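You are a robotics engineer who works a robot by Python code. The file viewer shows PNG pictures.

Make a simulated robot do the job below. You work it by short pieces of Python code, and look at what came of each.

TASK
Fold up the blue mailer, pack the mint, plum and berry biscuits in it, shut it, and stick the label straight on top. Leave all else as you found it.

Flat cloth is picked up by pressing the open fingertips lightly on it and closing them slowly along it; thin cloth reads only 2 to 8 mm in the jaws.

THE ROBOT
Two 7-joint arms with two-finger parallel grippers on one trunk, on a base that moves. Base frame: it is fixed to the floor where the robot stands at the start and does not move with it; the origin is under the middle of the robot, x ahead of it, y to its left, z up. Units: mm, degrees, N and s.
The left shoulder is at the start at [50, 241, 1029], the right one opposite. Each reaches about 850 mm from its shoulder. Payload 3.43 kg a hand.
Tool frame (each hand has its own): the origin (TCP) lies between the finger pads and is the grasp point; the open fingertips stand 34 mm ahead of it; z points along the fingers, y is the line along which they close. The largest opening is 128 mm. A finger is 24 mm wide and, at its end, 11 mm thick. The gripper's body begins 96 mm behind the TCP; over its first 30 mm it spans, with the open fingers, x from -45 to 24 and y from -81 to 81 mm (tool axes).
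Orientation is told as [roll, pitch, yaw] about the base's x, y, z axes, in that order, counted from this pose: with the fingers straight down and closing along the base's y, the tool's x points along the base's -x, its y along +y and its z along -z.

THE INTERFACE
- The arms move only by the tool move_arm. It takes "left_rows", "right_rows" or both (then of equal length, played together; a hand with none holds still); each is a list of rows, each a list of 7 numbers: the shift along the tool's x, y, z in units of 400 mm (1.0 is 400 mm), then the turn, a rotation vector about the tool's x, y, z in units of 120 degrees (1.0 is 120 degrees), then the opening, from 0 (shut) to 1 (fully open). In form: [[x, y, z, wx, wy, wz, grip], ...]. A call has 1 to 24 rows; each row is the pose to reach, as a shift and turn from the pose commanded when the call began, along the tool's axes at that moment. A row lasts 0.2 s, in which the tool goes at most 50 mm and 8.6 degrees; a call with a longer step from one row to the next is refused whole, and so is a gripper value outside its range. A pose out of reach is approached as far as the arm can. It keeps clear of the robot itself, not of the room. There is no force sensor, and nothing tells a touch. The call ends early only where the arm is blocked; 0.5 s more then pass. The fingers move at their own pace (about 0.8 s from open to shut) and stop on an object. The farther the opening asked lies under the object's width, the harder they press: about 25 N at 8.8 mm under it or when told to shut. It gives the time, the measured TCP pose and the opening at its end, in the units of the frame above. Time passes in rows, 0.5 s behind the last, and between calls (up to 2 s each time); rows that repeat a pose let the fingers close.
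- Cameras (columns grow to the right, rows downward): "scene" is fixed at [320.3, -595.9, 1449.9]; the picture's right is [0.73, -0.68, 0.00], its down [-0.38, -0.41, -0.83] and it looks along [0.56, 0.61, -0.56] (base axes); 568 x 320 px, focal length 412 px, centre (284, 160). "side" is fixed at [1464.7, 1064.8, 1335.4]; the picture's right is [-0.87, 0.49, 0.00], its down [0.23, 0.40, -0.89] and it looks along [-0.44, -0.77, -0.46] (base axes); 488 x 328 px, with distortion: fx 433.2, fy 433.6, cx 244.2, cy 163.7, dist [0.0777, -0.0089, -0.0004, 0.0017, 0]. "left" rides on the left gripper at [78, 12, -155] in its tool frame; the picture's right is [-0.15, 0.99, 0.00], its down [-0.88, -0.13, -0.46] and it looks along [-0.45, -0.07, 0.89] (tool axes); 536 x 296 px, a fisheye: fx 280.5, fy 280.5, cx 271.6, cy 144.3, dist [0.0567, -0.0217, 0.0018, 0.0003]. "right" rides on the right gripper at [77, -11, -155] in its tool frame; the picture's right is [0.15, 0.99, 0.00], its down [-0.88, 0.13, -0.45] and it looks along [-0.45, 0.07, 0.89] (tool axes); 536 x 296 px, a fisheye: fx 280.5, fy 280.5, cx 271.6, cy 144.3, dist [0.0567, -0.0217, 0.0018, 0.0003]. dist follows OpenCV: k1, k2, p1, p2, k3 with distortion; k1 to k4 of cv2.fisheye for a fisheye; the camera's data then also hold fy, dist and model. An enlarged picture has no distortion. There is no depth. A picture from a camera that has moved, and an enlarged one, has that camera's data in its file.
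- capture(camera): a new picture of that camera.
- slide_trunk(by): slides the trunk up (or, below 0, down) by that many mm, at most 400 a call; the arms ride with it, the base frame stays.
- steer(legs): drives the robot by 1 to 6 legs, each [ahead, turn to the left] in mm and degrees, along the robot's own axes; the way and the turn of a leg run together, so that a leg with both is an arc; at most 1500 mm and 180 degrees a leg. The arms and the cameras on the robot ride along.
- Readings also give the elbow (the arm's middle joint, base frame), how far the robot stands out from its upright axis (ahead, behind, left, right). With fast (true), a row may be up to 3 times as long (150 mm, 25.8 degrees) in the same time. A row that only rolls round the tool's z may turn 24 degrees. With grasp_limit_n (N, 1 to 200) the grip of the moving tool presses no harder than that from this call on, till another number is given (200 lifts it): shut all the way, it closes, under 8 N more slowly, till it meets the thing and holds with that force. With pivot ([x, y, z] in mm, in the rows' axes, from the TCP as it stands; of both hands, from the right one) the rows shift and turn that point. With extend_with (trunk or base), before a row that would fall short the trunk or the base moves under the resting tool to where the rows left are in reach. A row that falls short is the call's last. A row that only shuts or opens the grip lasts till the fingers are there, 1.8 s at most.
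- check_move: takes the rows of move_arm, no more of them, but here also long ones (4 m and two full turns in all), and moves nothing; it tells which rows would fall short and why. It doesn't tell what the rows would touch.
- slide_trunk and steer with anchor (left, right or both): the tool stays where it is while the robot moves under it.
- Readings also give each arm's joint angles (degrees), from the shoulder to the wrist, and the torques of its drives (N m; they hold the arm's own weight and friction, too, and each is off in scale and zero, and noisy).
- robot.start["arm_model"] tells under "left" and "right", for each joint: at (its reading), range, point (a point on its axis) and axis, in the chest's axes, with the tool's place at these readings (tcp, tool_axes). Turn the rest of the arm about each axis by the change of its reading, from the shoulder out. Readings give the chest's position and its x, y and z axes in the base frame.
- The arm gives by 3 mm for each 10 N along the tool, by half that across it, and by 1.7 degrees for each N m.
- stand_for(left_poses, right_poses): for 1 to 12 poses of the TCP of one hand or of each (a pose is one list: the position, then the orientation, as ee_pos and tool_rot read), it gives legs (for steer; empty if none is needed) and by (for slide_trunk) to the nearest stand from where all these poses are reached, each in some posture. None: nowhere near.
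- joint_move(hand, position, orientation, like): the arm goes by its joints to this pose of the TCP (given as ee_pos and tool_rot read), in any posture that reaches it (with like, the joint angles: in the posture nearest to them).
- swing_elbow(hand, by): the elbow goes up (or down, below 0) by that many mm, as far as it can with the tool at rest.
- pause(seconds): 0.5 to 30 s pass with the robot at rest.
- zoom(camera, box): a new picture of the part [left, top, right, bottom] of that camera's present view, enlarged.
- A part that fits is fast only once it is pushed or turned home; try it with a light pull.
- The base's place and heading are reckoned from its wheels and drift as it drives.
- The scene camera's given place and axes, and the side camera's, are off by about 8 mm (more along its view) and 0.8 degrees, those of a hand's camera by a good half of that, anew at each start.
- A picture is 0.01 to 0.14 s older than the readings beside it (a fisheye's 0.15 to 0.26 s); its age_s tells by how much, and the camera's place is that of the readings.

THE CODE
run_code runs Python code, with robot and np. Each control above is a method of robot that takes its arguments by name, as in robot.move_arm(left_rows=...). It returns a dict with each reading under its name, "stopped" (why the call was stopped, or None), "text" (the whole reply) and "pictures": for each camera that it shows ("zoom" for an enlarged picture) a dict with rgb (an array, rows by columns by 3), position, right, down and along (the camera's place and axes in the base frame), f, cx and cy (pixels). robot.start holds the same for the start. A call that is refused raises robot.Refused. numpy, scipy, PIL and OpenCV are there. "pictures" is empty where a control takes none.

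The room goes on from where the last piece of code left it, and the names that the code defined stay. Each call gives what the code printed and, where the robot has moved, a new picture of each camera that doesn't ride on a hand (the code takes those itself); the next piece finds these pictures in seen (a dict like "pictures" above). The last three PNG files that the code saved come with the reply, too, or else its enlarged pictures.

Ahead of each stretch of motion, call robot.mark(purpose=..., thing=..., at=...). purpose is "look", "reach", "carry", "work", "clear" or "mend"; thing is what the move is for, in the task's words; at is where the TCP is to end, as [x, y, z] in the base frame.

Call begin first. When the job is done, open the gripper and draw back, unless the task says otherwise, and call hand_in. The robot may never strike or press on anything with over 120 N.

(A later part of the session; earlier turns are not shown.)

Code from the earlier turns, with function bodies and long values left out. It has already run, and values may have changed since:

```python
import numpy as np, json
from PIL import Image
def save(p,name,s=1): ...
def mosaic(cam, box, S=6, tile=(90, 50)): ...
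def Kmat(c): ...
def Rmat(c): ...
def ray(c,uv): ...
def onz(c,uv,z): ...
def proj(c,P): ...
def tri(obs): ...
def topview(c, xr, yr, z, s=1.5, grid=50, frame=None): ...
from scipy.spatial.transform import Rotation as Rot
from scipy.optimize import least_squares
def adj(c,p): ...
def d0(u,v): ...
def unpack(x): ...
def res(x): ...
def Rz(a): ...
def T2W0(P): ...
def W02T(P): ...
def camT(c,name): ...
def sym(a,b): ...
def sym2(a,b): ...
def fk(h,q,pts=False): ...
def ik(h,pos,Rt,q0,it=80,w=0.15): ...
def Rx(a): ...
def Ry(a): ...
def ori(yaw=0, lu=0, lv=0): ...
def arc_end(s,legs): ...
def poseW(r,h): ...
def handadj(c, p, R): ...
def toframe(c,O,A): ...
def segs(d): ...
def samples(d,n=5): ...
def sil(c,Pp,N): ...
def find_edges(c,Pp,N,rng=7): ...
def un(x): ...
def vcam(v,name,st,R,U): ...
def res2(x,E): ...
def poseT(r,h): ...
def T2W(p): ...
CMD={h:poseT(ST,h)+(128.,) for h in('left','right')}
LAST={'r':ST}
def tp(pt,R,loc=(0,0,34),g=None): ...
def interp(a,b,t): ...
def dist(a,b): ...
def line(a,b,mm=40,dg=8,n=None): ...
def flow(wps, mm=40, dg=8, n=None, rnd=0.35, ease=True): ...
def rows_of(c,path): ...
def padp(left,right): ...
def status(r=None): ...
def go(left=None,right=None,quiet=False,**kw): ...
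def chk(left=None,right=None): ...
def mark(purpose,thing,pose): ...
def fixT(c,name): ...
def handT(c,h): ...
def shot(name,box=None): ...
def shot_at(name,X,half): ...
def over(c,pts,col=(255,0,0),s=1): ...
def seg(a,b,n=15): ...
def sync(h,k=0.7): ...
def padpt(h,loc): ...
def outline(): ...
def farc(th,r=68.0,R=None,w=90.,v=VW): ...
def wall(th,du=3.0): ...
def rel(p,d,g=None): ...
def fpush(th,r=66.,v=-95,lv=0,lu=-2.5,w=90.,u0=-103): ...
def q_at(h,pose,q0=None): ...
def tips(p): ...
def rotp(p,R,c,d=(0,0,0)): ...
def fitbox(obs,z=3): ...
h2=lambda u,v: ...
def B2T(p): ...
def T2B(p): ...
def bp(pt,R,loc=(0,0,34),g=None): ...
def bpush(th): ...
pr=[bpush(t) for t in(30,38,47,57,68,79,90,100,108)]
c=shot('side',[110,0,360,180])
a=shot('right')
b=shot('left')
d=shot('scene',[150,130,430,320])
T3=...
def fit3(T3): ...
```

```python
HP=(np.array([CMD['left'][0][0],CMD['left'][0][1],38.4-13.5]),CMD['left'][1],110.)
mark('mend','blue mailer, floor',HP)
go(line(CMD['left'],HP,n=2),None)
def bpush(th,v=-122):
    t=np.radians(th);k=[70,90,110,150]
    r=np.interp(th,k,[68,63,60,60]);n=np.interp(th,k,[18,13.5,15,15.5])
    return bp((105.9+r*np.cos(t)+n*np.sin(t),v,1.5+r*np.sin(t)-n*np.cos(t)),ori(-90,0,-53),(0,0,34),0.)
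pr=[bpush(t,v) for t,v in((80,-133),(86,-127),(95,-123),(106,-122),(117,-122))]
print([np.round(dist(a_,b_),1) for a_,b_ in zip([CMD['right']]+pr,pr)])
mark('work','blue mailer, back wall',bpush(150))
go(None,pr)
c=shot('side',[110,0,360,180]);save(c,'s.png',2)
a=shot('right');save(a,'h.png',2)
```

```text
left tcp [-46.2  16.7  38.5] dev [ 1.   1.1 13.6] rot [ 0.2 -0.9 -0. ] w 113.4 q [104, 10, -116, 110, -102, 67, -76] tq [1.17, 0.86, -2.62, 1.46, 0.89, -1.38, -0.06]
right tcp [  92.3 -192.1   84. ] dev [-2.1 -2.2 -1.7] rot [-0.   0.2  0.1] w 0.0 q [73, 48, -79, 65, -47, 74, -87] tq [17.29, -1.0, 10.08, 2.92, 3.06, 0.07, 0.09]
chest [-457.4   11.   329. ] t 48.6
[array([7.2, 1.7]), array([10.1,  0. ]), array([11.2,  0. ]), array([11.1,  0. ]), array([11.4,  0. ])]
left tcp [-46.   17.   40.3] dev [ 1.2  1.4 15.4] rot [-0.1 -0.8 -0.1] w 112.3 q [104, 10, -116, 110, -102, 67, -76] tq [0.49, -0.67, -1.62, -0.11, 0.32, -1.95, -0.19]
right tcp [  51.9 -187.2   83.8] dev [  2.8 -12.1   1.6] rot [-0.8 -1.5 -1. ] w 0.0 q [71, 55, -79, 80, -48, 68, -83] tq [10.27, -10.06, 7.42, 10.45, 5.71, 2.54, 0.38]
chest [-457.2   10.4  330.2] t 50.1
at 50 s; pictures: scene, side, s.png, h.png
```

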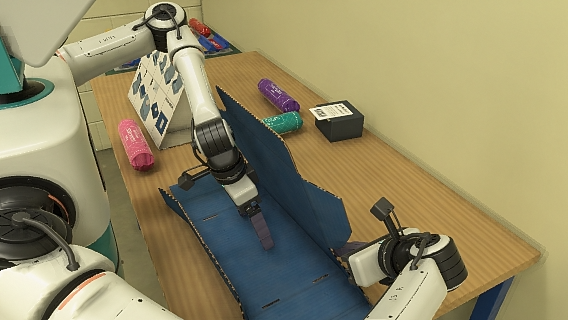

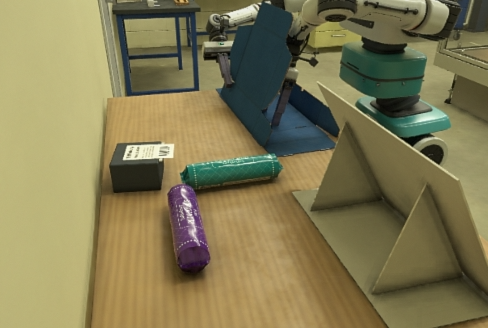

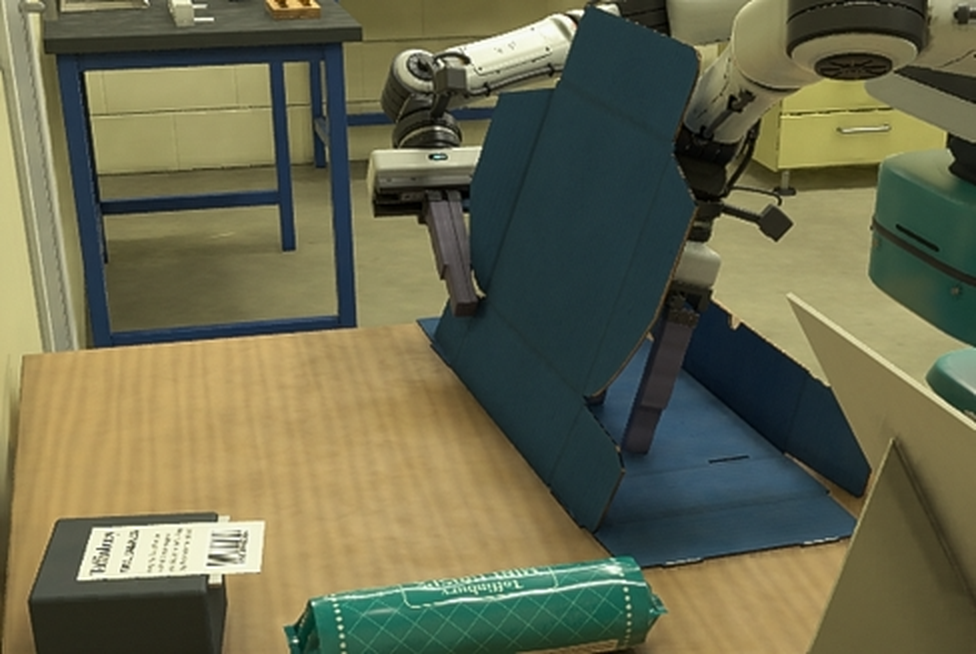

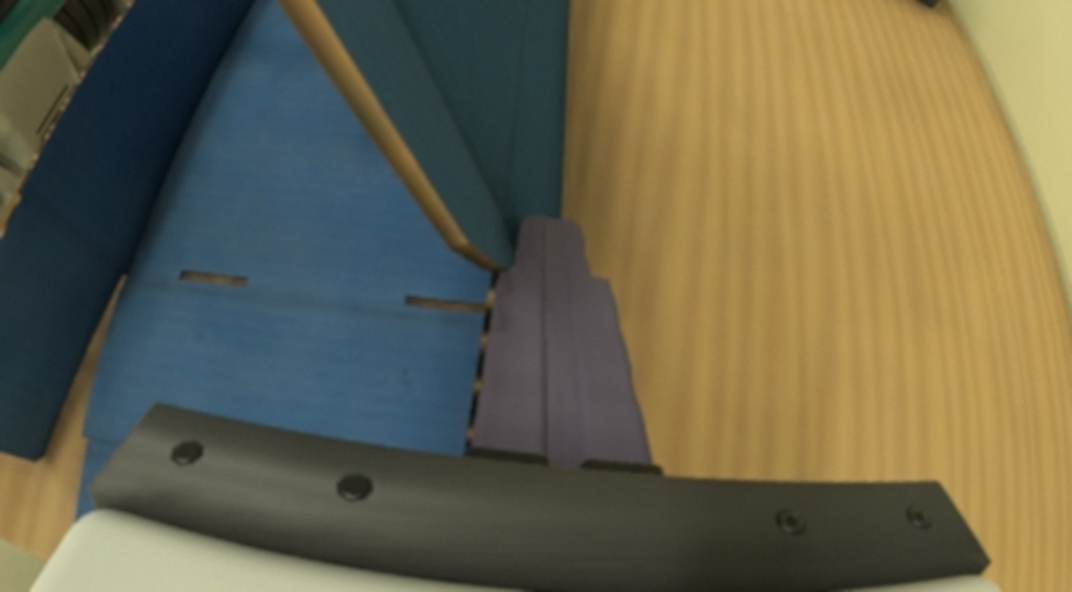

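```python
pr=[bpush(t,v) for t,v in((122,-131),(131,-131),(141,-129),(149,-128))]
go(None,pr)
print('tip',T2B(padpt('right',(0,0,34))))
c=shot('side',[110,0,360,180]);save(c,'s.png',2)
a=shot('right');save(a,'h.png',2)
d=shot('scene',[150,80,430,320]);save(d,'c.png',2)
```

```text
left tcp [-50.5  17.   38.3] dev [-3.4  1.4 13.4] rot [ 0.3 -0.3 -1.6] w 111.6 q [104, 10, -116, 110, -101, 66, -78] tq [1.87, 1.42, -1.27, -3.71, -0.43, -1.44, 0.55]
right tcp [  27.7 -191.1   73.8] dev [ 7.9 -8.6  7.7] rot [ 0.6 -2.2 -1.2] w 0.0 q [67, 60, -78, 86, -47, 64, -85] tq [3.71, -4.89, 0.97, 9.98, 2.61, 4.32, 0.49]
chest [-459.3   11.   329.7] t 51.4
tip [  71.35737705 -136.7588243    53.65958951]
at 51 s; pictures: scene, side, s.png, h.png, c.png
```

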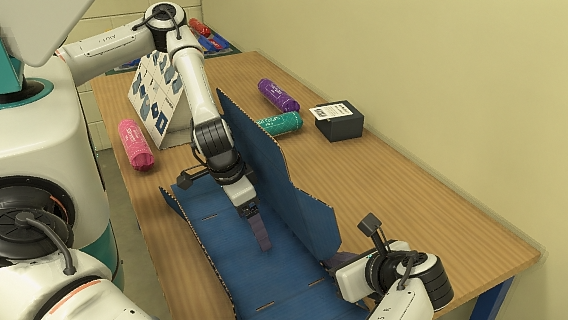

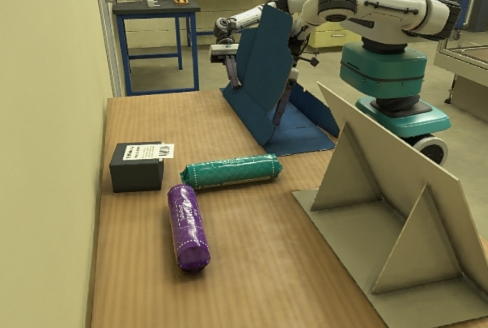

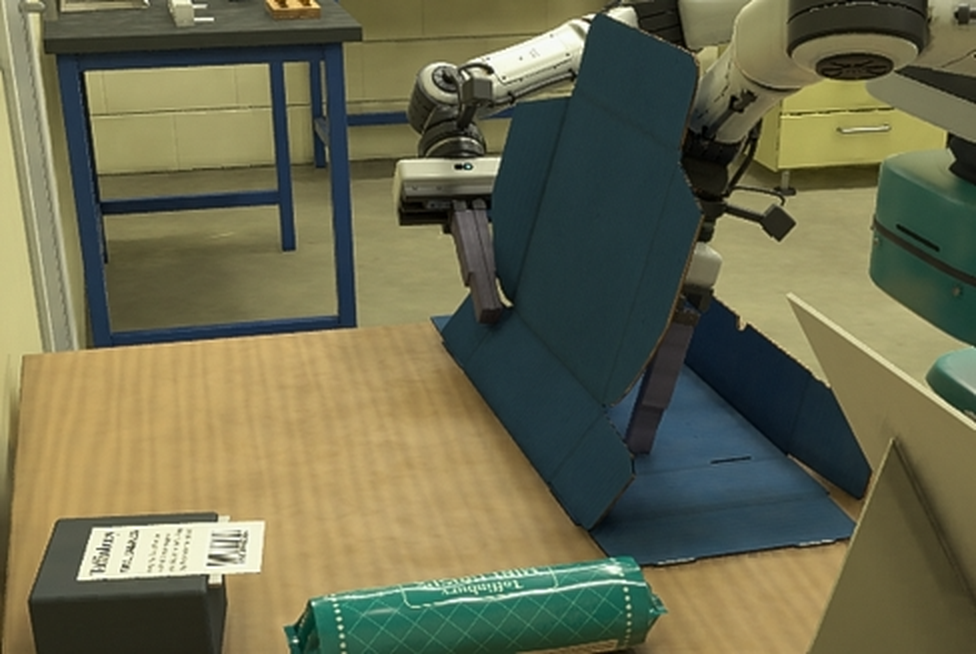

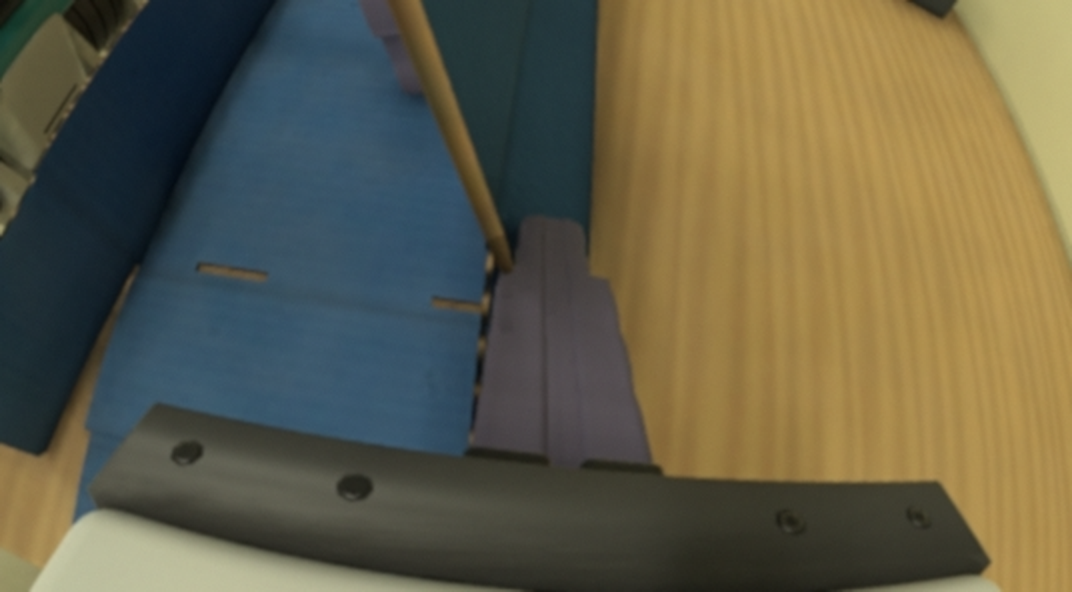

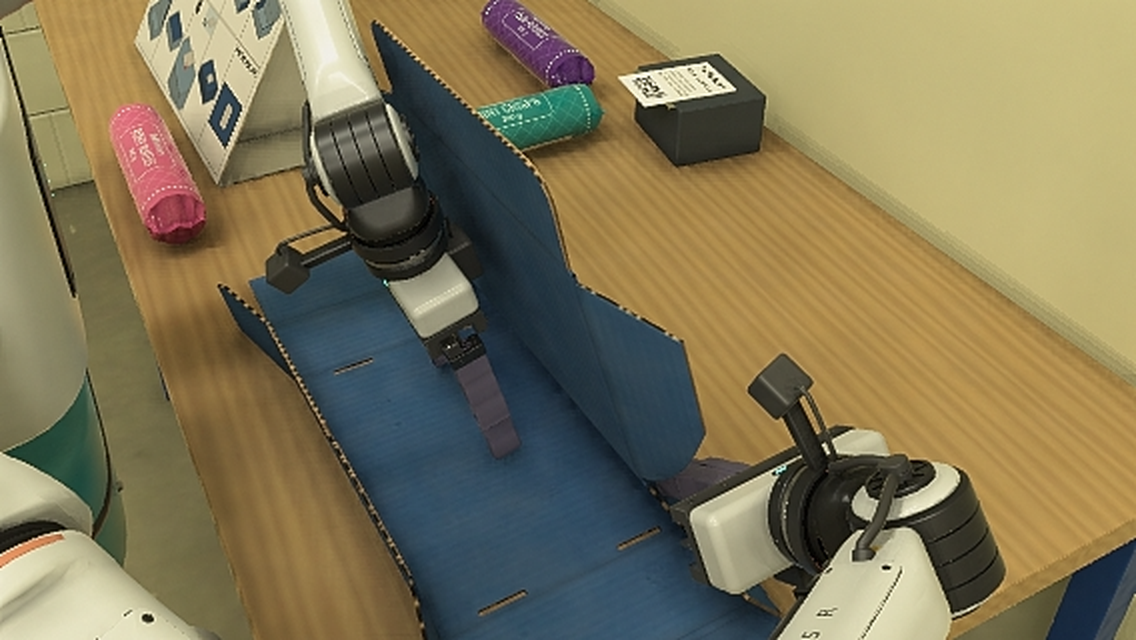

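```python
BOX=fitbox([(d,h2(659,530),(74.7,-140.2)),(d,h2(619,548),(38.2,-140.2)),(d,h2(526,592),(-38.2,-140.2)),(d,h2(479,614),(-74.7,-140.2)),(d,h2(371,360),(-38.2,140.2)),(d,h2(334,373),(-74.7,140.2)),(a,h2(197,267),(-74.7,-140.2)),(a,h2(267,276),(-38.2,-140.2)),(a,h2(433,302),(38.2,-140.2))])
def onv(c,uv,v):
    o=T2B(c['position']);dr=ray(c,uv)[0]@Rz(BOX[2]);return o+dr*(v-o[1])/dr[1]
for nm,cc,uv,v in[('notchL',c,h2(608,406),140),('notchR',d,h2(655,487),-140),('BL',c,h2(553,492),143)]:
    X=onv(cc,uv,v);print(nm,X.round(1),np.degrees(np.arctan2(X[2]-1.5,X[0]-105.9)).round(1))
```

```text
box [-54.73 -30.39   1.62] res [ 0.4  0.6 -1.5 -0.2 -0.8 -0.3 -0.8 -0.5  1.2 -0.2 -0.9 -0.3  0.2  0.7
  1.  -0.2  1.2  0.5]
notchL [ 54.9 140.   63.4] 129.5
notchR [  67.9 -140.    51.7] 127.2
BL [102.  143.   -5.9] -118.0
at 51 s; pictures: none, as the robot has not moved
```

```python
cpt=HP[0]+HP[1]@[12,0,34]
pl=[rotp(HP,Ry(-a_),cpt) for a_ in(6,12,18,22)]
chk(pl,None);print(q_at('left',pl[-1]))
```

```text
4 rows: every row is in reach
(array([  96.,    4., -119.,  121., -133.,   83.,  -51.]), np.float64(0.0), 23)
at 51 s; pictures: scene, side
```

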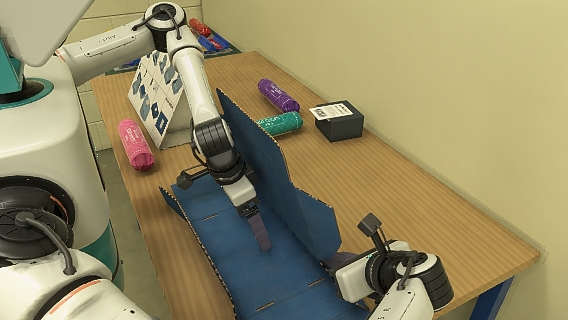

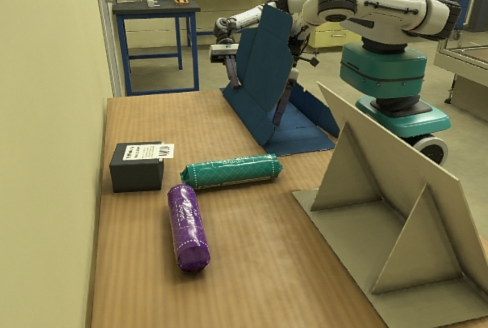

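```python
mark('work','blue mailer, back wall',pl[-1])
go(pl,None);HP2=pl[-1]
print('tip',T2B(padpt('right',(0,0,34))))
c=shot('side',[110,0,360,180]);save(c,'s.png',2)
a=shot('right');save(a,'h.png',2)
```

```text
left tcp [-64.5  16.3  36.4] dev [-3.7  0.7 13.2] rot [ 0.5 -1.6 -1.1] w 111.9 q [104, 0, -123, 123, -130, 80, -46] tq [0.56, 2.11, -1.13, -2.93, 1.14, -2.83, 0.25]
right tcp [  23.2 -190.    70.6] dev [ 3.4 -7.5  4.5] rot [-0.6 -1.6 -1. ] w 0.0 q [67, 60, -79, 86, -48, 64, -84] tq [7.48, -5.27, 4.01, 8.66, 3.51, 3.01, 0.33]
chest [-459.7   11.3  329.6] t 52.6
tip [  73.91503197 -134.88329579   49.86697114]
at 53 s; pictures: scene, side, s.png, h.png
```

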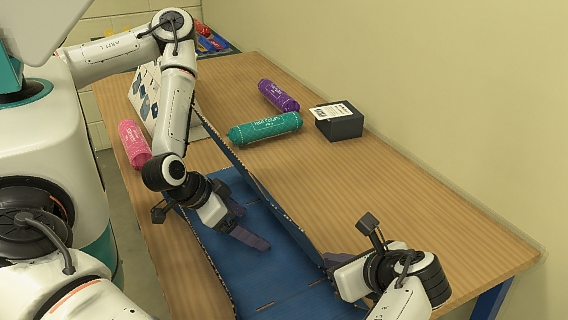

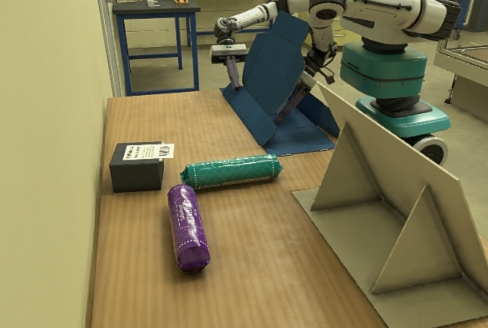

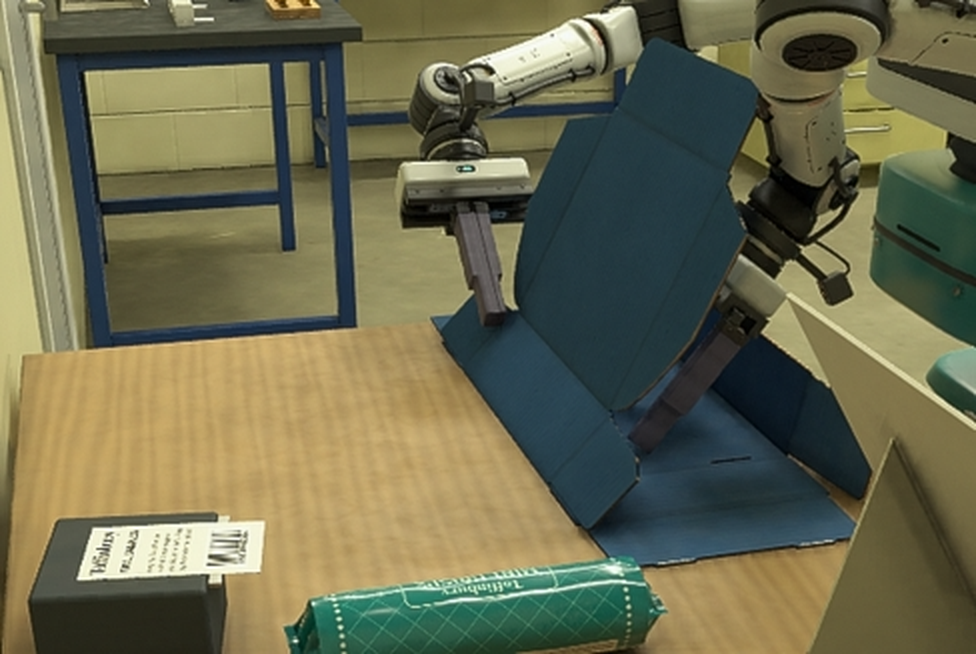

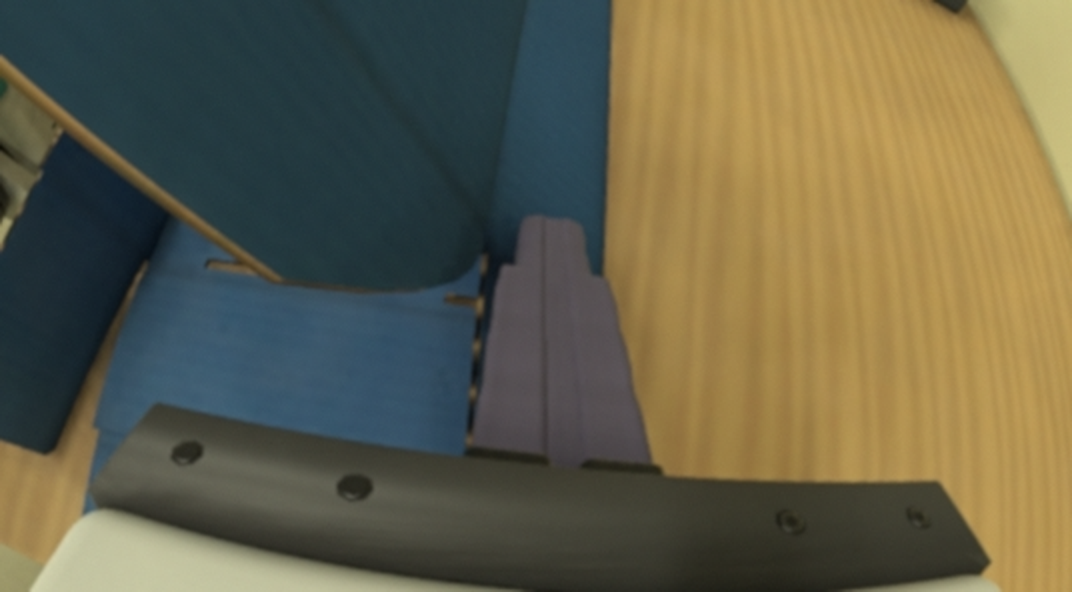

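```python
pr=[bpush(t,-134) for t in(149,156,160)]
go(None,pr)
print('tip',T2B(padpt('right',(0,0,34))))
c1=shot('side',[110,0,360,180])
back=[bpush(t,-134) for t in(148,132,116,100,86,74)]+[bp((160,-150,66),ori(-90,0,-53),(0,0,34),0.)]
mark('clear','blue mailer, back wall',back[-1])
go(None,back)
c=shot('side',[110,0,360,180]);Image.fromarray(np.vstack([over(c1,None,s=1.7),over(c,None,s=1.7)])).save('s.png')
a=shot('right');save(a,'h.png',2)
d=shot('scene',[150,50,450,320]);save(d,'c.png',2)
```

```text
left tcp [-65.5  14.1  37. ] dev [-4.7 -1.5 13.8] rot [ 0.5 -1.3 -1.9] w 111.3 q [104, 0, -123, 124, -130, 79, -46] tq [1.51, 3.32, -2.44, -3.4, 1.56, -2.17, 0.66]
right tcp [  12.1 -192.8   68.8] dev [ 7.5 -2.9 11.8] rot [ 0.6 -1.7 -1.1] w 0.0 q [65, 63, -78, 90, -47, 62, -84] tq [1.55, 1.45, -0.92, 6.14, 0.26, 4.4, 0.13]
chest [-459.2   11.4  328.3] t 53.4
tip [  63.36718806 -136.89765707   48.63927111]
left tcp [-65.5  14.1  37. ] dev [-4.7 -1.5 13.8] rot [ 0.5 -1.5 -1.9] w 111.3 q [104, 0, -123, 123, -130, 79, -46] tq [1.46, 3.07, -1.51, -3.02, 1.75, -2.11, 0.63]
right tcp [ 108.6 -202.5   85.6] dev [-1.6  0.5 -0.8] rot [0.1 0.4 0.4] w 0.0 q [73, 43, -78, 55, -47, 79, -90] tq [14.13, 1.11, 6.59, 1.11, 1.11, 0.07, -0.02]
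chest [-458.8   12.3  330.5] t 56.1
at 56 s; pictures: scene, side, s.png, h.png, c.png
```

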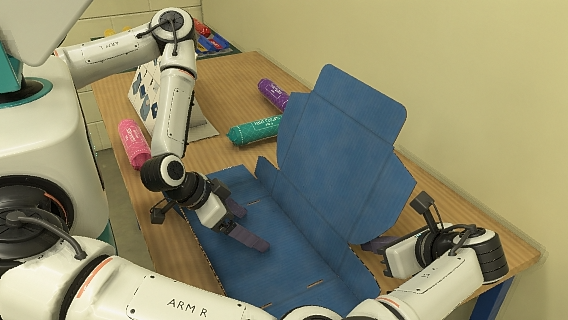

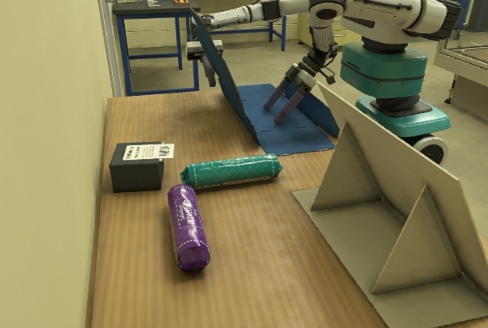

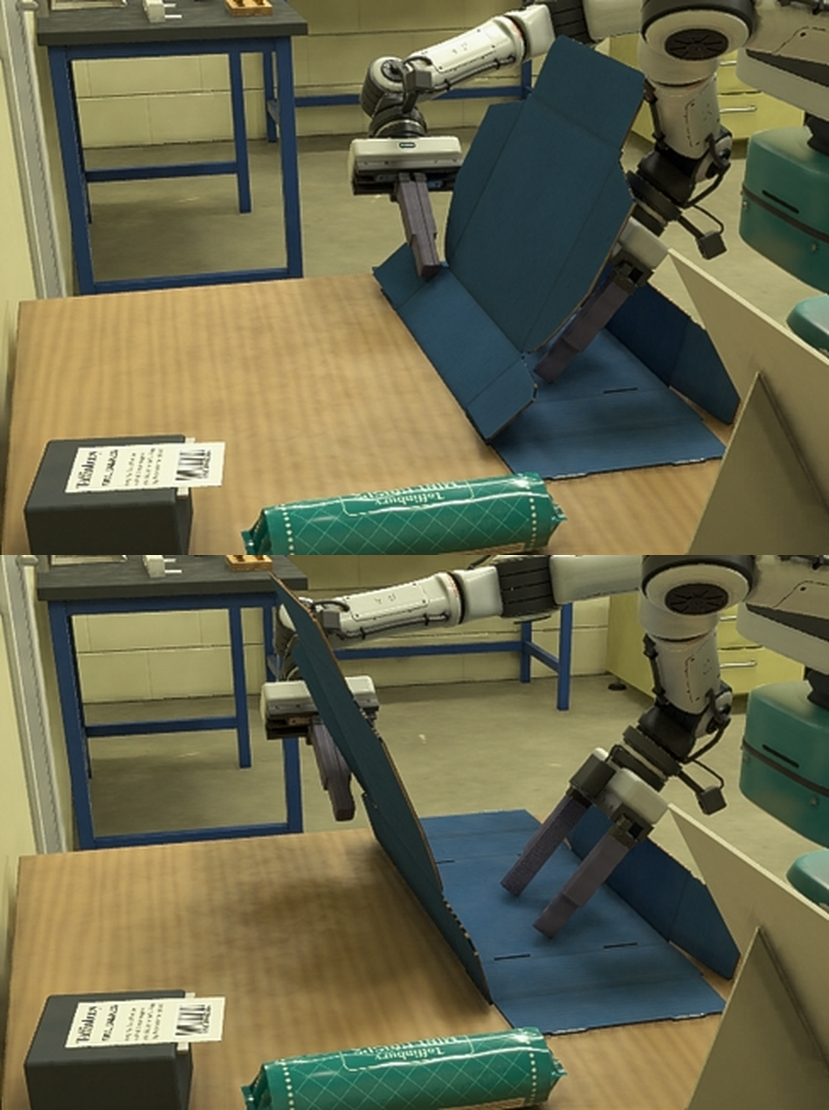

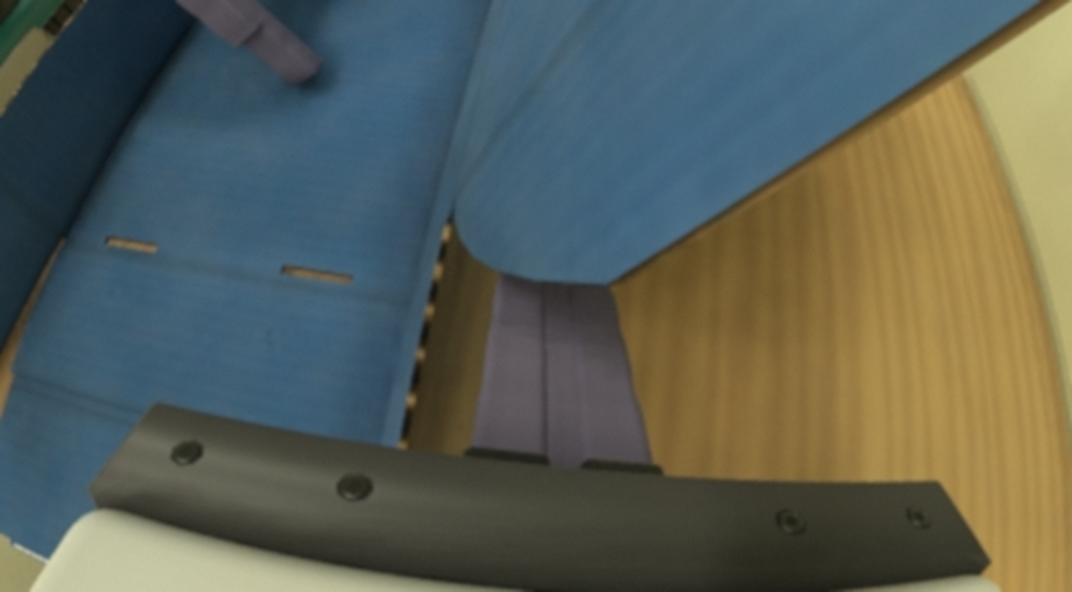

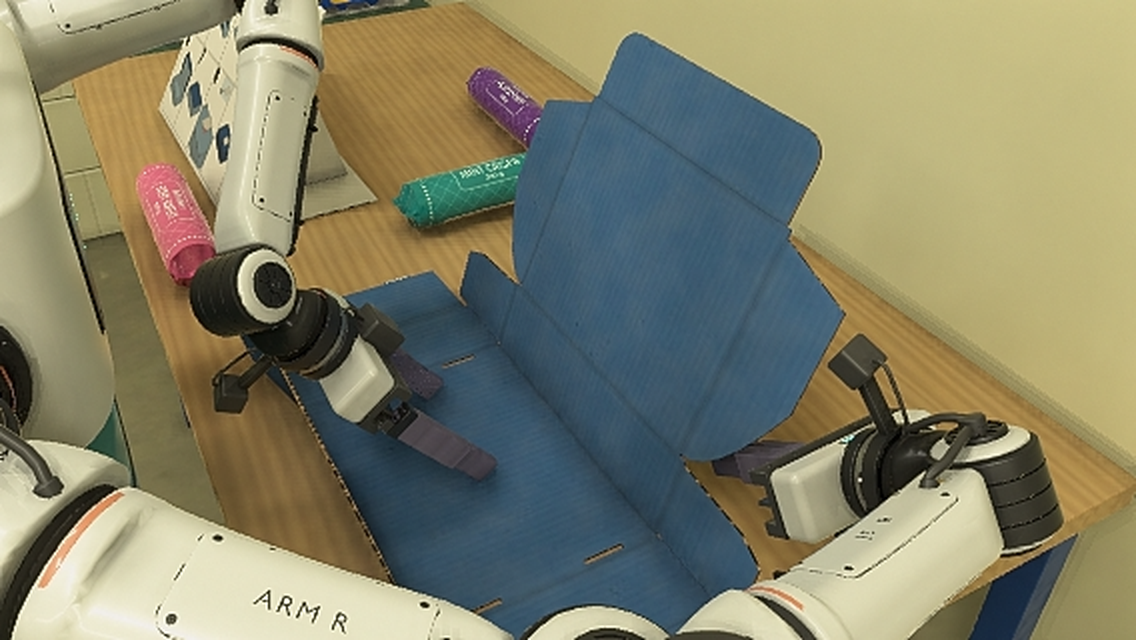

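```python
BOX=fitbox([(d,h2(622,545),(74.7,-140.2)),(d,h2(585,564),(38.2,-140.2)),(d,h2(498,602),(-38.2,-140.2)),(d,h2(474,357),(74.7,140.2)),(d,h2(443,367),(38.2,140.2)),(a,h2(107,241),(-74.7,-140.2)),(a,h2(157,248),(-38.2,-140.2)),(a,h2(283,269),(38.2,-140.2)),(a,h2(352,280),(74.7,-140.2))])
def rot_about(P,p,ax,a): return (np.array(P,float)-p)@Rot.from_rotvec(np.array(ax,float)*np.radians(a)).as_matrix().T+p
ANG=dict(front=81,back=72,lid=-8,tuck=0,dL=0,dR=0,eFL=-17,eFR=-17,eBL=0,eBR=0,oL=0,oR=0,s1L=0,s2L=0,s1R=0,s2R=0)
def panels(A=None):
    A={**ANG,**(A or {})};z=1.5;Pn={}
    pz=lambda L:np.array([(u,v,z) for u,v in L],float)
    fr=lambda P:rot_about(P,np.array([-105.9,0,z]),(0,1,0),A['front']);bk=lambda P:rot_about(P,np.array([105.9,0,z]),(0,-1,0),A['back'])
    ld=lambda P:bk(rot_about(P,np.array([182.7,0,z]),(0,-1,0),A['lid']))
    Pn['floor']=pz([(-105.9,-146.6),(105.9,-146.6),(105.9,146.6),(-105.9,146.6)])
    Pn['front']=fr(pz([(-105.9,-143.3),(-183,-143.3),(-183,143.3),(-105.9,143.3)]))
    Pn['back']=bk(pz([(105.9,-143.3),(182.7,-143.3),(182.7,143.3),(105.9,143.3)]))
    Pn['lid']=ld(pz([(182.7,-135.1),(392.5,-135.1),(392.5,135.1),(182.7,135.1)]))
    Pn['tuck']=ld(rot_about(pz([(392.5,-131),(442,-131),(456,-125),(462.5,-110),(462.5,110),(456,125),(442,131),(392.5,131)]),np.array([392.5,0,z]),(0,-1,0),A['tuck']))
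    for s,n in((1,'L'),(-1,'R')):
        Pn['d'+n]=ld(rot_about(pz([(185,s*135.1),(188,s*146),(196,s*158),(212,s*172),(240,s*188),(273,s*203.3),(361,s*203.3),(385,s*135.1)]),np.array([0,s*135.1,z]),(s,0,0),A['d'+n]))
        for t,m,f in((-1,'F',fr),(1,'B',bk)):
            Pn['e'+m+n]=f(rot_about(pz([(t*109.3,s*143.3),(t*109.3,s*241),(t*113.5,s*245.4),(t*164,s*245.4),(t*175,s*220),(t*180.5,s*143.3)]),np.array([0,s*143.3,z]),(s,0,0),A['e'+m+n]))
        o=lambda P:rot_about(P,np.array([0,s*146.6,z]),(s,0,0),A['o'+n]);s1=lambda P:o(rot_about(P,np.array([0,s*223.4,z]),(s,0,0),A['s1'+n]));s2=lambda P:s1(rot_about(P,np.array([0,s*230,z]),(s,0,0),A['s2'+n]))
        Pn['o'+n]=o(pz([(-107.5,s*146.6),(-107.5,s*223.4),(107.5,s*223.4),(107.5,s*146.6)]))
        Pn['i'+n]=s2(pz([(-103.5,s*230),(-100.6,s*304.7),(100.6,s*304.7),(103.5,s*230)]))
        for t in(1,-1): Pn['slot%d%s'%(t,n)]=pz([(t*38.2,s*140.2),(t*74.7,s*140.2)])+[0,0,1.5]
    return Pn
def wire(A=None,only=None,step=6):
    L=[]
    for k,P_ in panels(A).items():
        if only and not any(k.startswith(o) for o in only): continue
        for p,q in zip(P_,np.roll(P_,-1,0)): L.append(np.linspace(p,q,max(2,int(np.linalg.norm(p-q)/step))))
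    return np.vstack(L)@Rz(BOX[2]).T+[BOX[0],BOX[1],0]
def fitang(obs,keys,box=False):
    global BOX
    def f(x):
        Pn=panels(dict(zip(keys,x)));b=x[len(keys):] if box else BOX
        return np.concatenate([(proj(c,Rz(b[2])@Pn[k][i]+[b[0],b[1],0])[0]-uv)*np.linalg.norm(c['position']-np.r_[b[0],b[1],60])/c['f'] for c,uv,k,i in obs])
    s=least_squares(f,[ANG[k] for k in keys]+(list(BOX) if box else []),loss='soft_l1');ANG.update(dict(zip(keys,s.x)))
    if box: BOX=s.x[len(keys):]
    print({k:round(float(ANG[k]),1) for k in keys},BOX.round(1),s.fun.round(1))
fitang([(d,h2(681,457),'lid',0),(d,h2(519,285),'lid',3),(d,h2(791,231),'lid',1),(d,h2(597,98),'lid',2),(d,h2(845,313),'dR',6),(d,h2(546,100),'dL',6),(d,h2(472,252),'eBL',3)],['back','lid','dR','dL','eBL'])
Image.fromarray(over(d,wire(),s=2)).save('c.png');Image.fromarray(over(c,wire(),s=2)).save('s.png');Image.fromarray(over(a,wire(),s=2)).save('h.png')
```

```text
box [-55.67 -32.27   0.68] res [ 1.  -1.4  1.6  0.4  4.  -1.   0.8  0.6 -0.8 -0.2 -3.4  0.6 -2.3 -0.
 -1.   0.4 -0.   0.6]
{'back': 74.1, 'lid': -6.7, 'dR': -6.6, 'dL': 2.6, 'eBL': -1.9} [-55.7 -32.3   0.7] [-1.5  0.1  1.8  2.7  0.8 -1.  -0.6 -2.   0.   2.1  0.1 -0.3 -0.  -0.2]
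at 56 s; pictures: c.png, s.png, h.png
```

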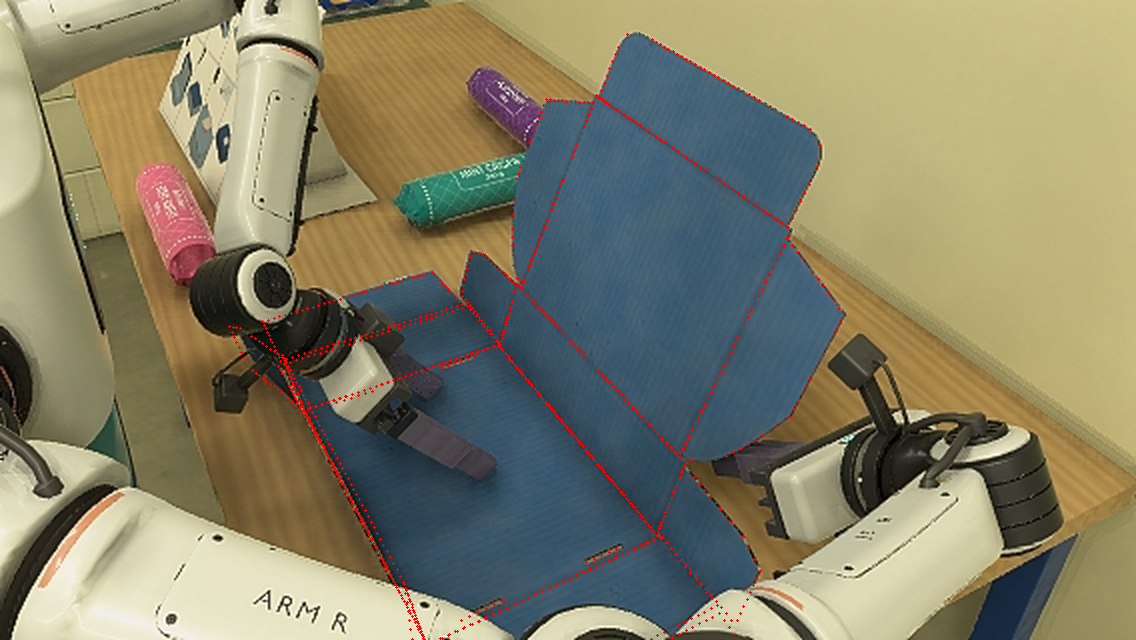

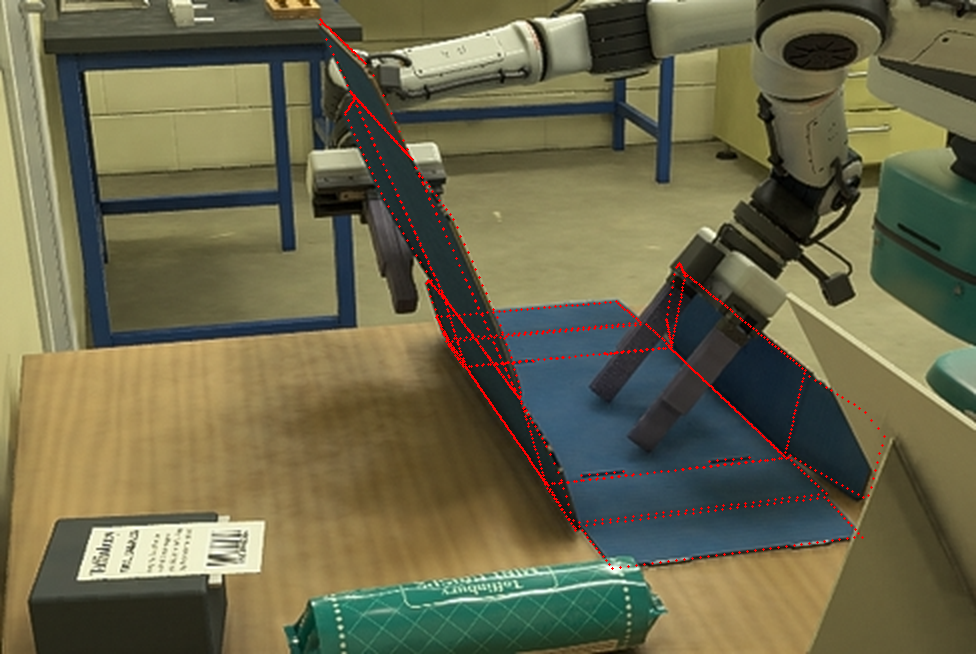

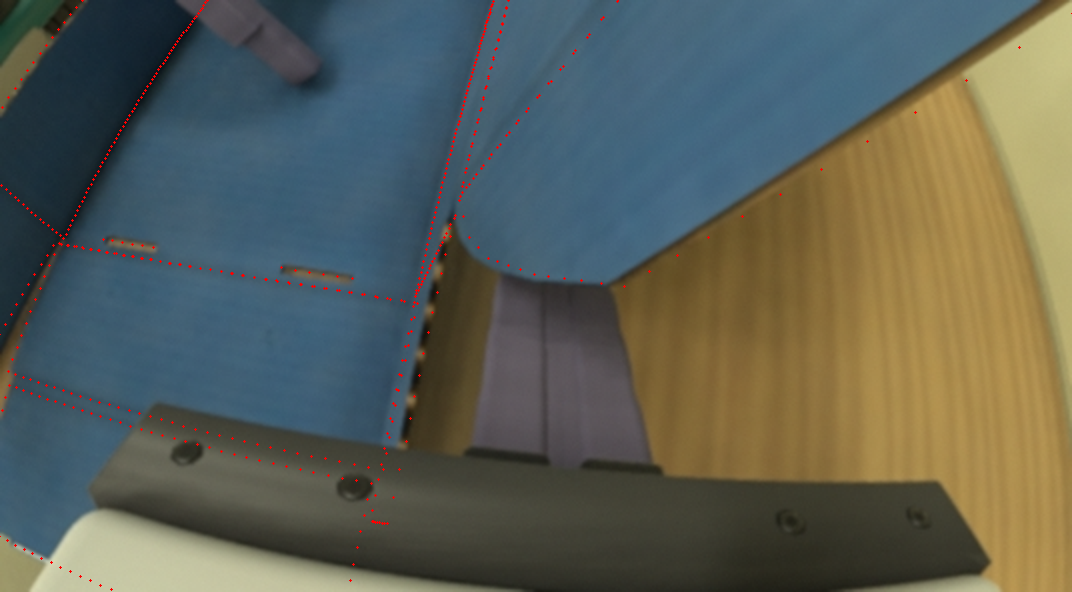

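```python
ANG.update(dL=0,dR=0,eBL=0)
def tipcorners(w): return np.array([(x,s*y,34) for x in(-12,12) for s in(1,-1) for y in(w/2,w/2+11)],float)
def touch(p,n,R,w=0.):
    # tool pose whose finger ends touch the plane through p (box frame) from the side n, centred on p
    cs=(tipcorners(w)-[0,0,34])@R.T;off=-(cs@n).min()
    return bp(np.array(p)+n*off,R,(0,0,34),w)
def earpt(t,s,wall_,phi,rho,r):
    # t=+1 back, -1 front; s=+1 left, -1 right
    th=np.radians(wall_);up=np.array([t*np.cos(th),0,np.sin(th)]);nin=np.array([-t*np.sin(th),0,np.cos(th)]);out=np.array([0,s,0.])
    f=np.radians(phi);dr=out*np.cos(f)+nin*np.sin(f);n=out*np.sin(f)-nin*np.cos(f)
    return np.array([t*105.9,s*143.3,1.5])+up*r+dr*rho+n*1.5,n
def earpose(t,s,wall_,phi,R,rho=72,r=40): return touch(*earpt(t,s,wall_,phi,rho,r),R)
phs=[-8,6,21,36,51,66,81,96,111,124,134]
eb=[earpose(1,-1,76,f,ori(np.interp(f,[-8,134],[-98,-168]),0,np.interp(f,[-8,134],[-47,-38]))) for f in phs]
p1=flow([CMD['right'],eb[0]],mm=30)+eb[1:]
RE=ori(-180,0,-38)
ef=[earpose(-1,-1,82,f,RE,r=36) for f in(-27,-10,8,26,44,62,80,98,114,127,136)]
p2=flow([eb[-1],earpose(1,-1,75,95,ori(-174,0,-38)),earpose(1,-1,75,55,RE,rho=88,r=55),bp((-60,-262,100),RE,g=0.),bp((-150,-240,100),RE,g=0.),ef[0]],mm=40)+ef[1:]
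for p in p1+p2: print(T2B(p[0]+p[1]@[0,0,34]).round(0),end=' ')
print(max(dist(a_,b_)[1] for a_,b_ in zip([CMD['right']]+p1+p2,p1+p2)))
chk(None,p1);chk(None,p1+p2)
for p in(eb[0],eb[-1],ef[0],ef[-1]): print(q_at('right',p))
```

```text
[ 158. -159.   60.] [ 150. -181.   49.] [ 141. -204.   39.] [ 138. -213.   35.] [ 120. -216.   39.] [ 102. -215.   44.] [  85. -209.   48.] [  69. -199.   52.] [  57. -185.   55.] [  49. -168.   57.] [  45. -149.   58.] [  46. -130.   58.] [  50. -115.   57.] [  56. -103.   55.] [  51. -126.   57.] [  50. -165.   62.] [  52. -202.   71.] [  21. -225.   80.] [ -14. -241.   89.] [ -50. -254.   96.] [ -89. -255.  100.] [-127. -245.   99.] [-152. -228.   78.] [-155. -208.   44.] [-157. -201.   31.] [-137. -212.   34.] [-116. -217.   36.] [ -95. -215.   39.] [ -73. -207.   42.] [ -55. -191.   45.] [ -43. -168.   47.] [ -39. -145.   47.] [ -40. -127.   47.] [ -45. -112.   46.] [ -50. -102.   46.] 7.455148230638103
14 rows: every row is in reach
35 rows: every row is in reach
(array([ 71.,  51., -78.,  59., -51.,  79., -84.]), np.float64(0.0), 36)
(array([ 75.,  58., -82., 100., -67.,  64.,  20.]), np.float64(0.0), 44)
(array([ 53., 103., -78., 133., -60.,  52.,  11.]), np.float64(0.0), 11)
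(array([ 68.,  73., -81., 124., -73.,  57.,  40.]), np.float64(0.0), 20)
at 56 s; pictures: scene, side
```

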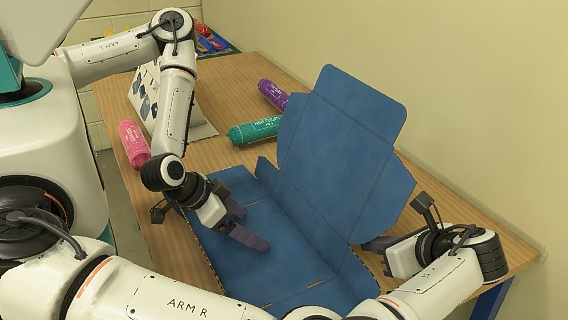

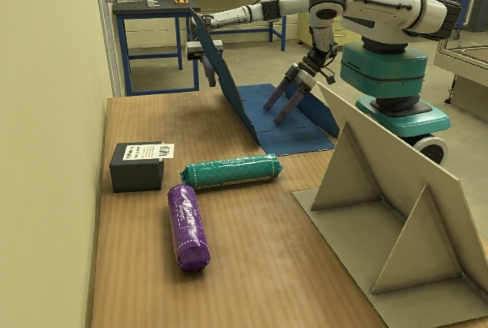

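```python
mark('work','blue mailer, right back ear',eb[-1])
if go(None,p1):
    a1=shot('right');d1=shot('scene',[230,170,430,320])
    OV=bp((-60,-262,102),RE,g=0.)
    p2=flow([eb[-1],earpose(1,-1,75,95,ori(-174,0,-38)),earpose(1,-1,75,52,RE,rho=88,r=55),OV],mm=40)
    mark('reach','blue mailer, right front ear',OV)
    go(None,p2)
a=shot('right');d=shot('scene',[230,170,430,320]);c=shot('side',[180,40,360,180])
Image.fromarray(np.vstack([over(a1,wire(dict(eBR=134),['eBR','back']),s=2),over(a,wire(dict(eBR=70),['eBR','back','floor']),s=2)])).save('h.png')
Image.fromarray(np.vstack([over(d1,wire(dict(eBR=134),['eBR','back']),s=1.8),over(d,wire(dict(eBR=70),['eBR','back','floor']),s=1.8)])).save('c.png')
```

```text
left tcp [-65.4  14.   36.9] dev [-4.6 -1.5 13.7] rot [ 0.5 -1.5 -1.8] w 111.3 q [104, 0, -123, 123, -130, 79, -46] tq [1.03, 3.14, -2.52, -2.45, 1.77, -2.08, 0.61]
right tcp [  -1.3 -157.6   79.2] dev [-3.  -1.7 -2.7] rot [-0.   0.2  0.5] w 0.0 q [84, 58, -94, 100, -61, 60, 17] tq [10.62, 0.36, 7.74, 0.92, 0.76, -0.46, -0.03]
chest [-459.    12.2  330.5] t 59.3
left tcp [-65.2  14.   36.9] dev [-4.4 -1.6 13.7] rot [ 0.5 -1.5 -1.8] w 111.3 q [104, 0, -123, 123, -130, 79, -46] tq [1.79, 2.37, -1.95, -2.31, 1.95, -2.06, 0.6]
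right tcp [-111.9 -316.5  126. ] dev [ 0.4 -0.6 -2.8] rot [-0.   0.1  0.2] w 0.0 q [85, 92, -89, 111, -54, 76, 13] tq [5.12, 0.12, 6.78, -0.03, 0.87, -0.11, -0.02]
chest [-458.9   12.2  330.5] t 61.2
at 61 s; pictures: scene, side, h.png, c.png
```

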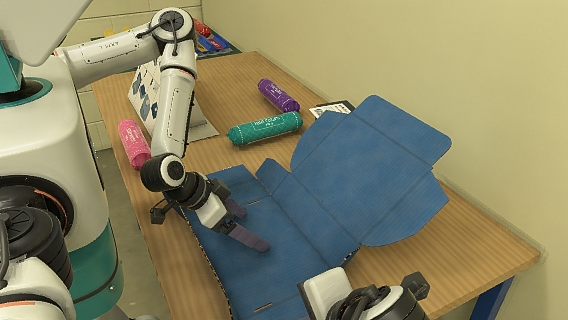

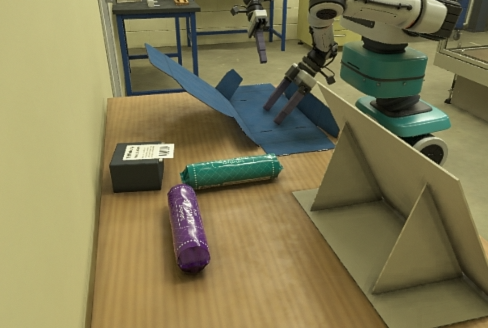

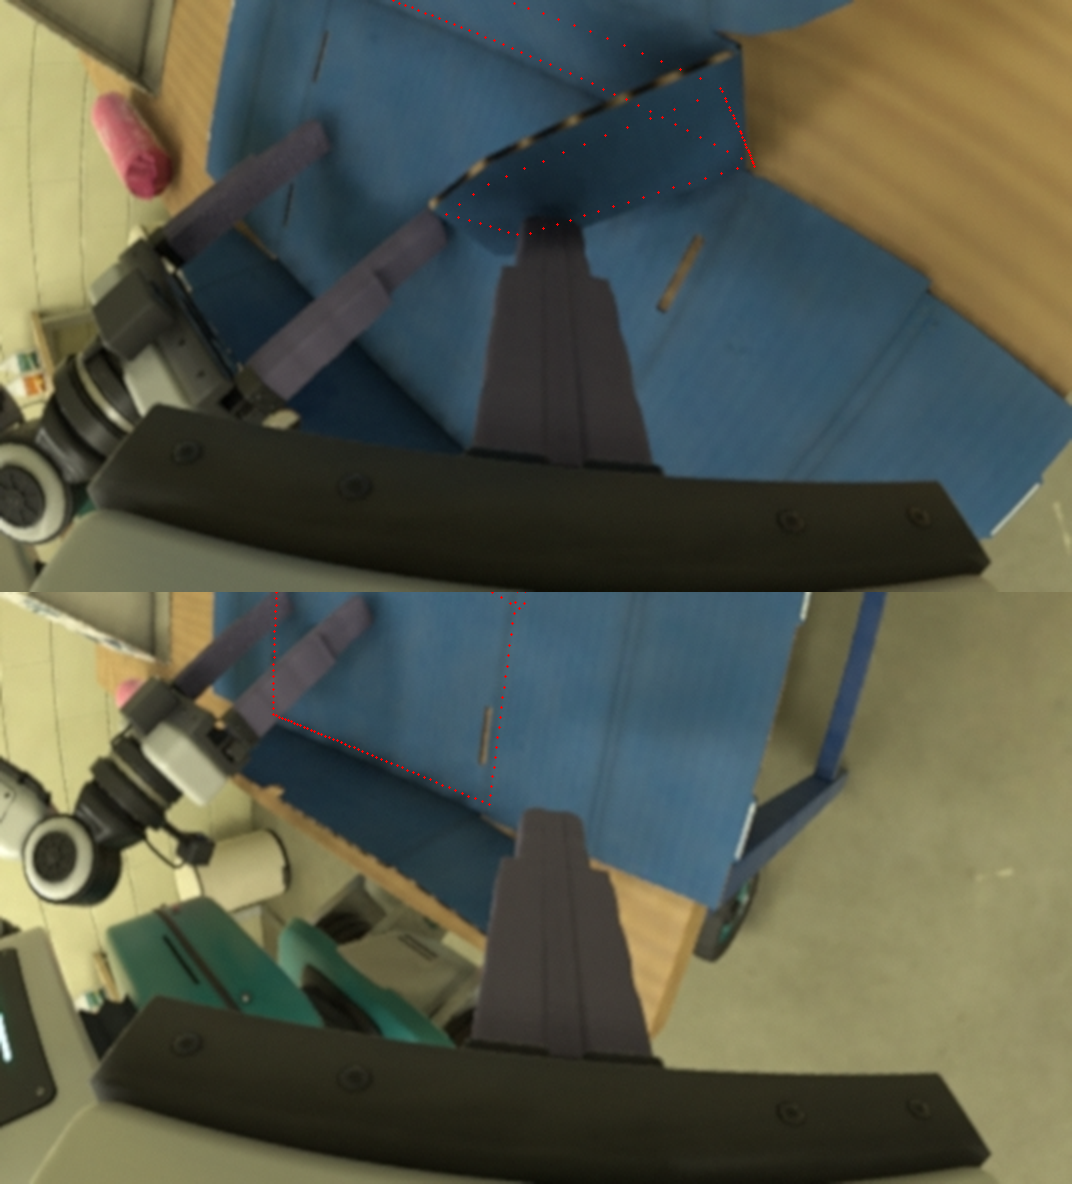

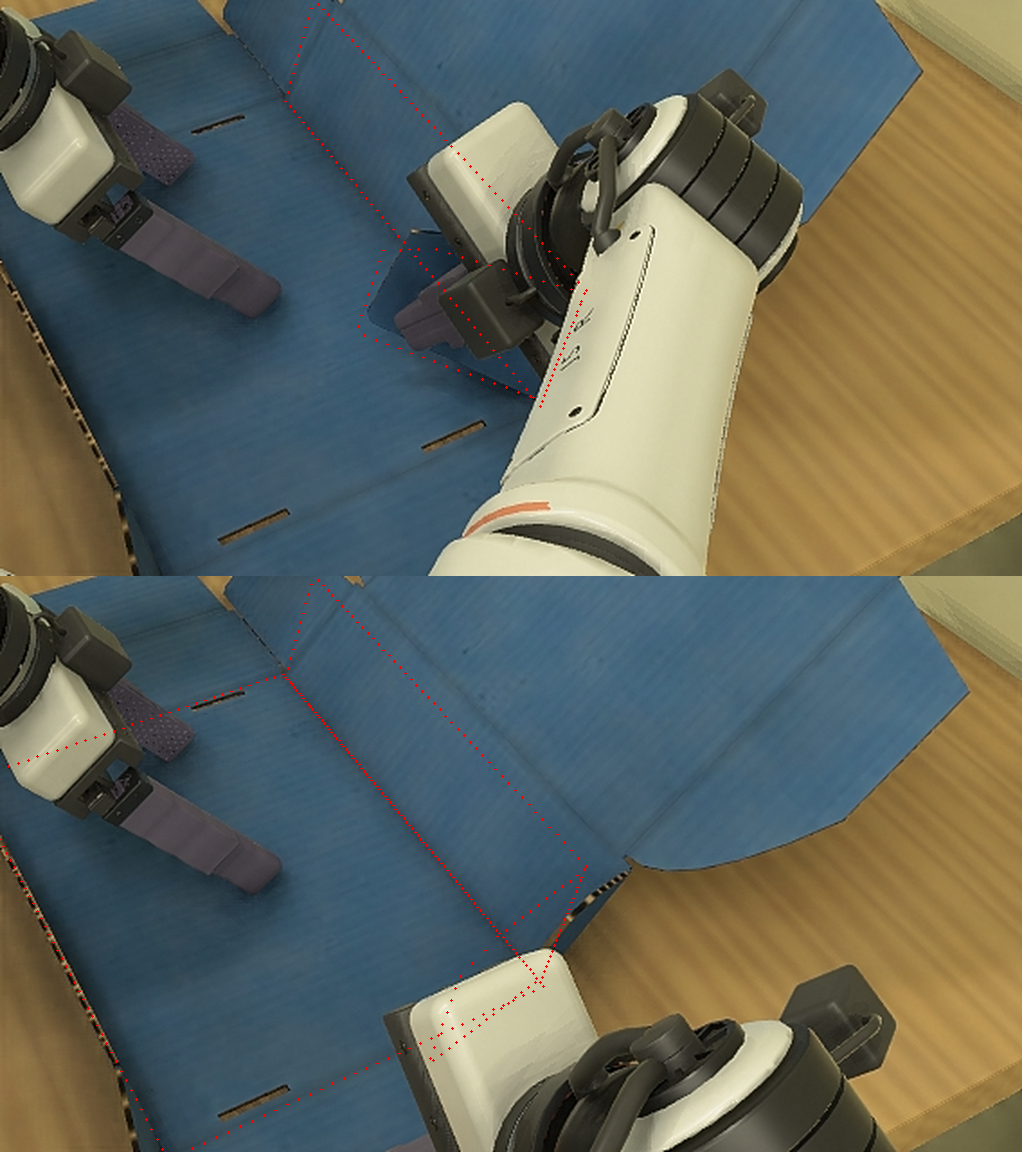

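```python
sync('right',0.5)
ef=[earpose(-1,-1,np.interp(f,[20,60,110],[82,86,90]),f,RE,r=np.interp(f,[20,110],[38,36])) for f in(-38,-15,5,24,43,62,80,98,114,127,136)]
p2=flow([CMD['right'],bp((-130,-245,104),RE,g=0.),bp((-178,-215,100),RE,g=0.),ef[0]],mm=40)+ef[1:]
for p in p2: print(T2B(p[0]+p[1]@[0,0,34]).round(0),end=' ')
chk(None,p2)
```

```text
[ -83. -257.  102.] [-120. -247.  103.] [-155. -229.  102.] [-175. -209.   82.] [-169. -196.   46.] [-167. -191.   31.] [-143. -209.   35.] [-120. -216.   38.] [ -97. -216.   41.] [ -73. -207.   42.] [ -52. -190.   42.] [ -39. -168.   41.] [ -34. -145.   39.] [ -34. -127.   38.] [ -39. -112.   37.] [ -44. -103.   37.] 16 rows: every row is in reach
at 61 s; pictures: scene, side
```

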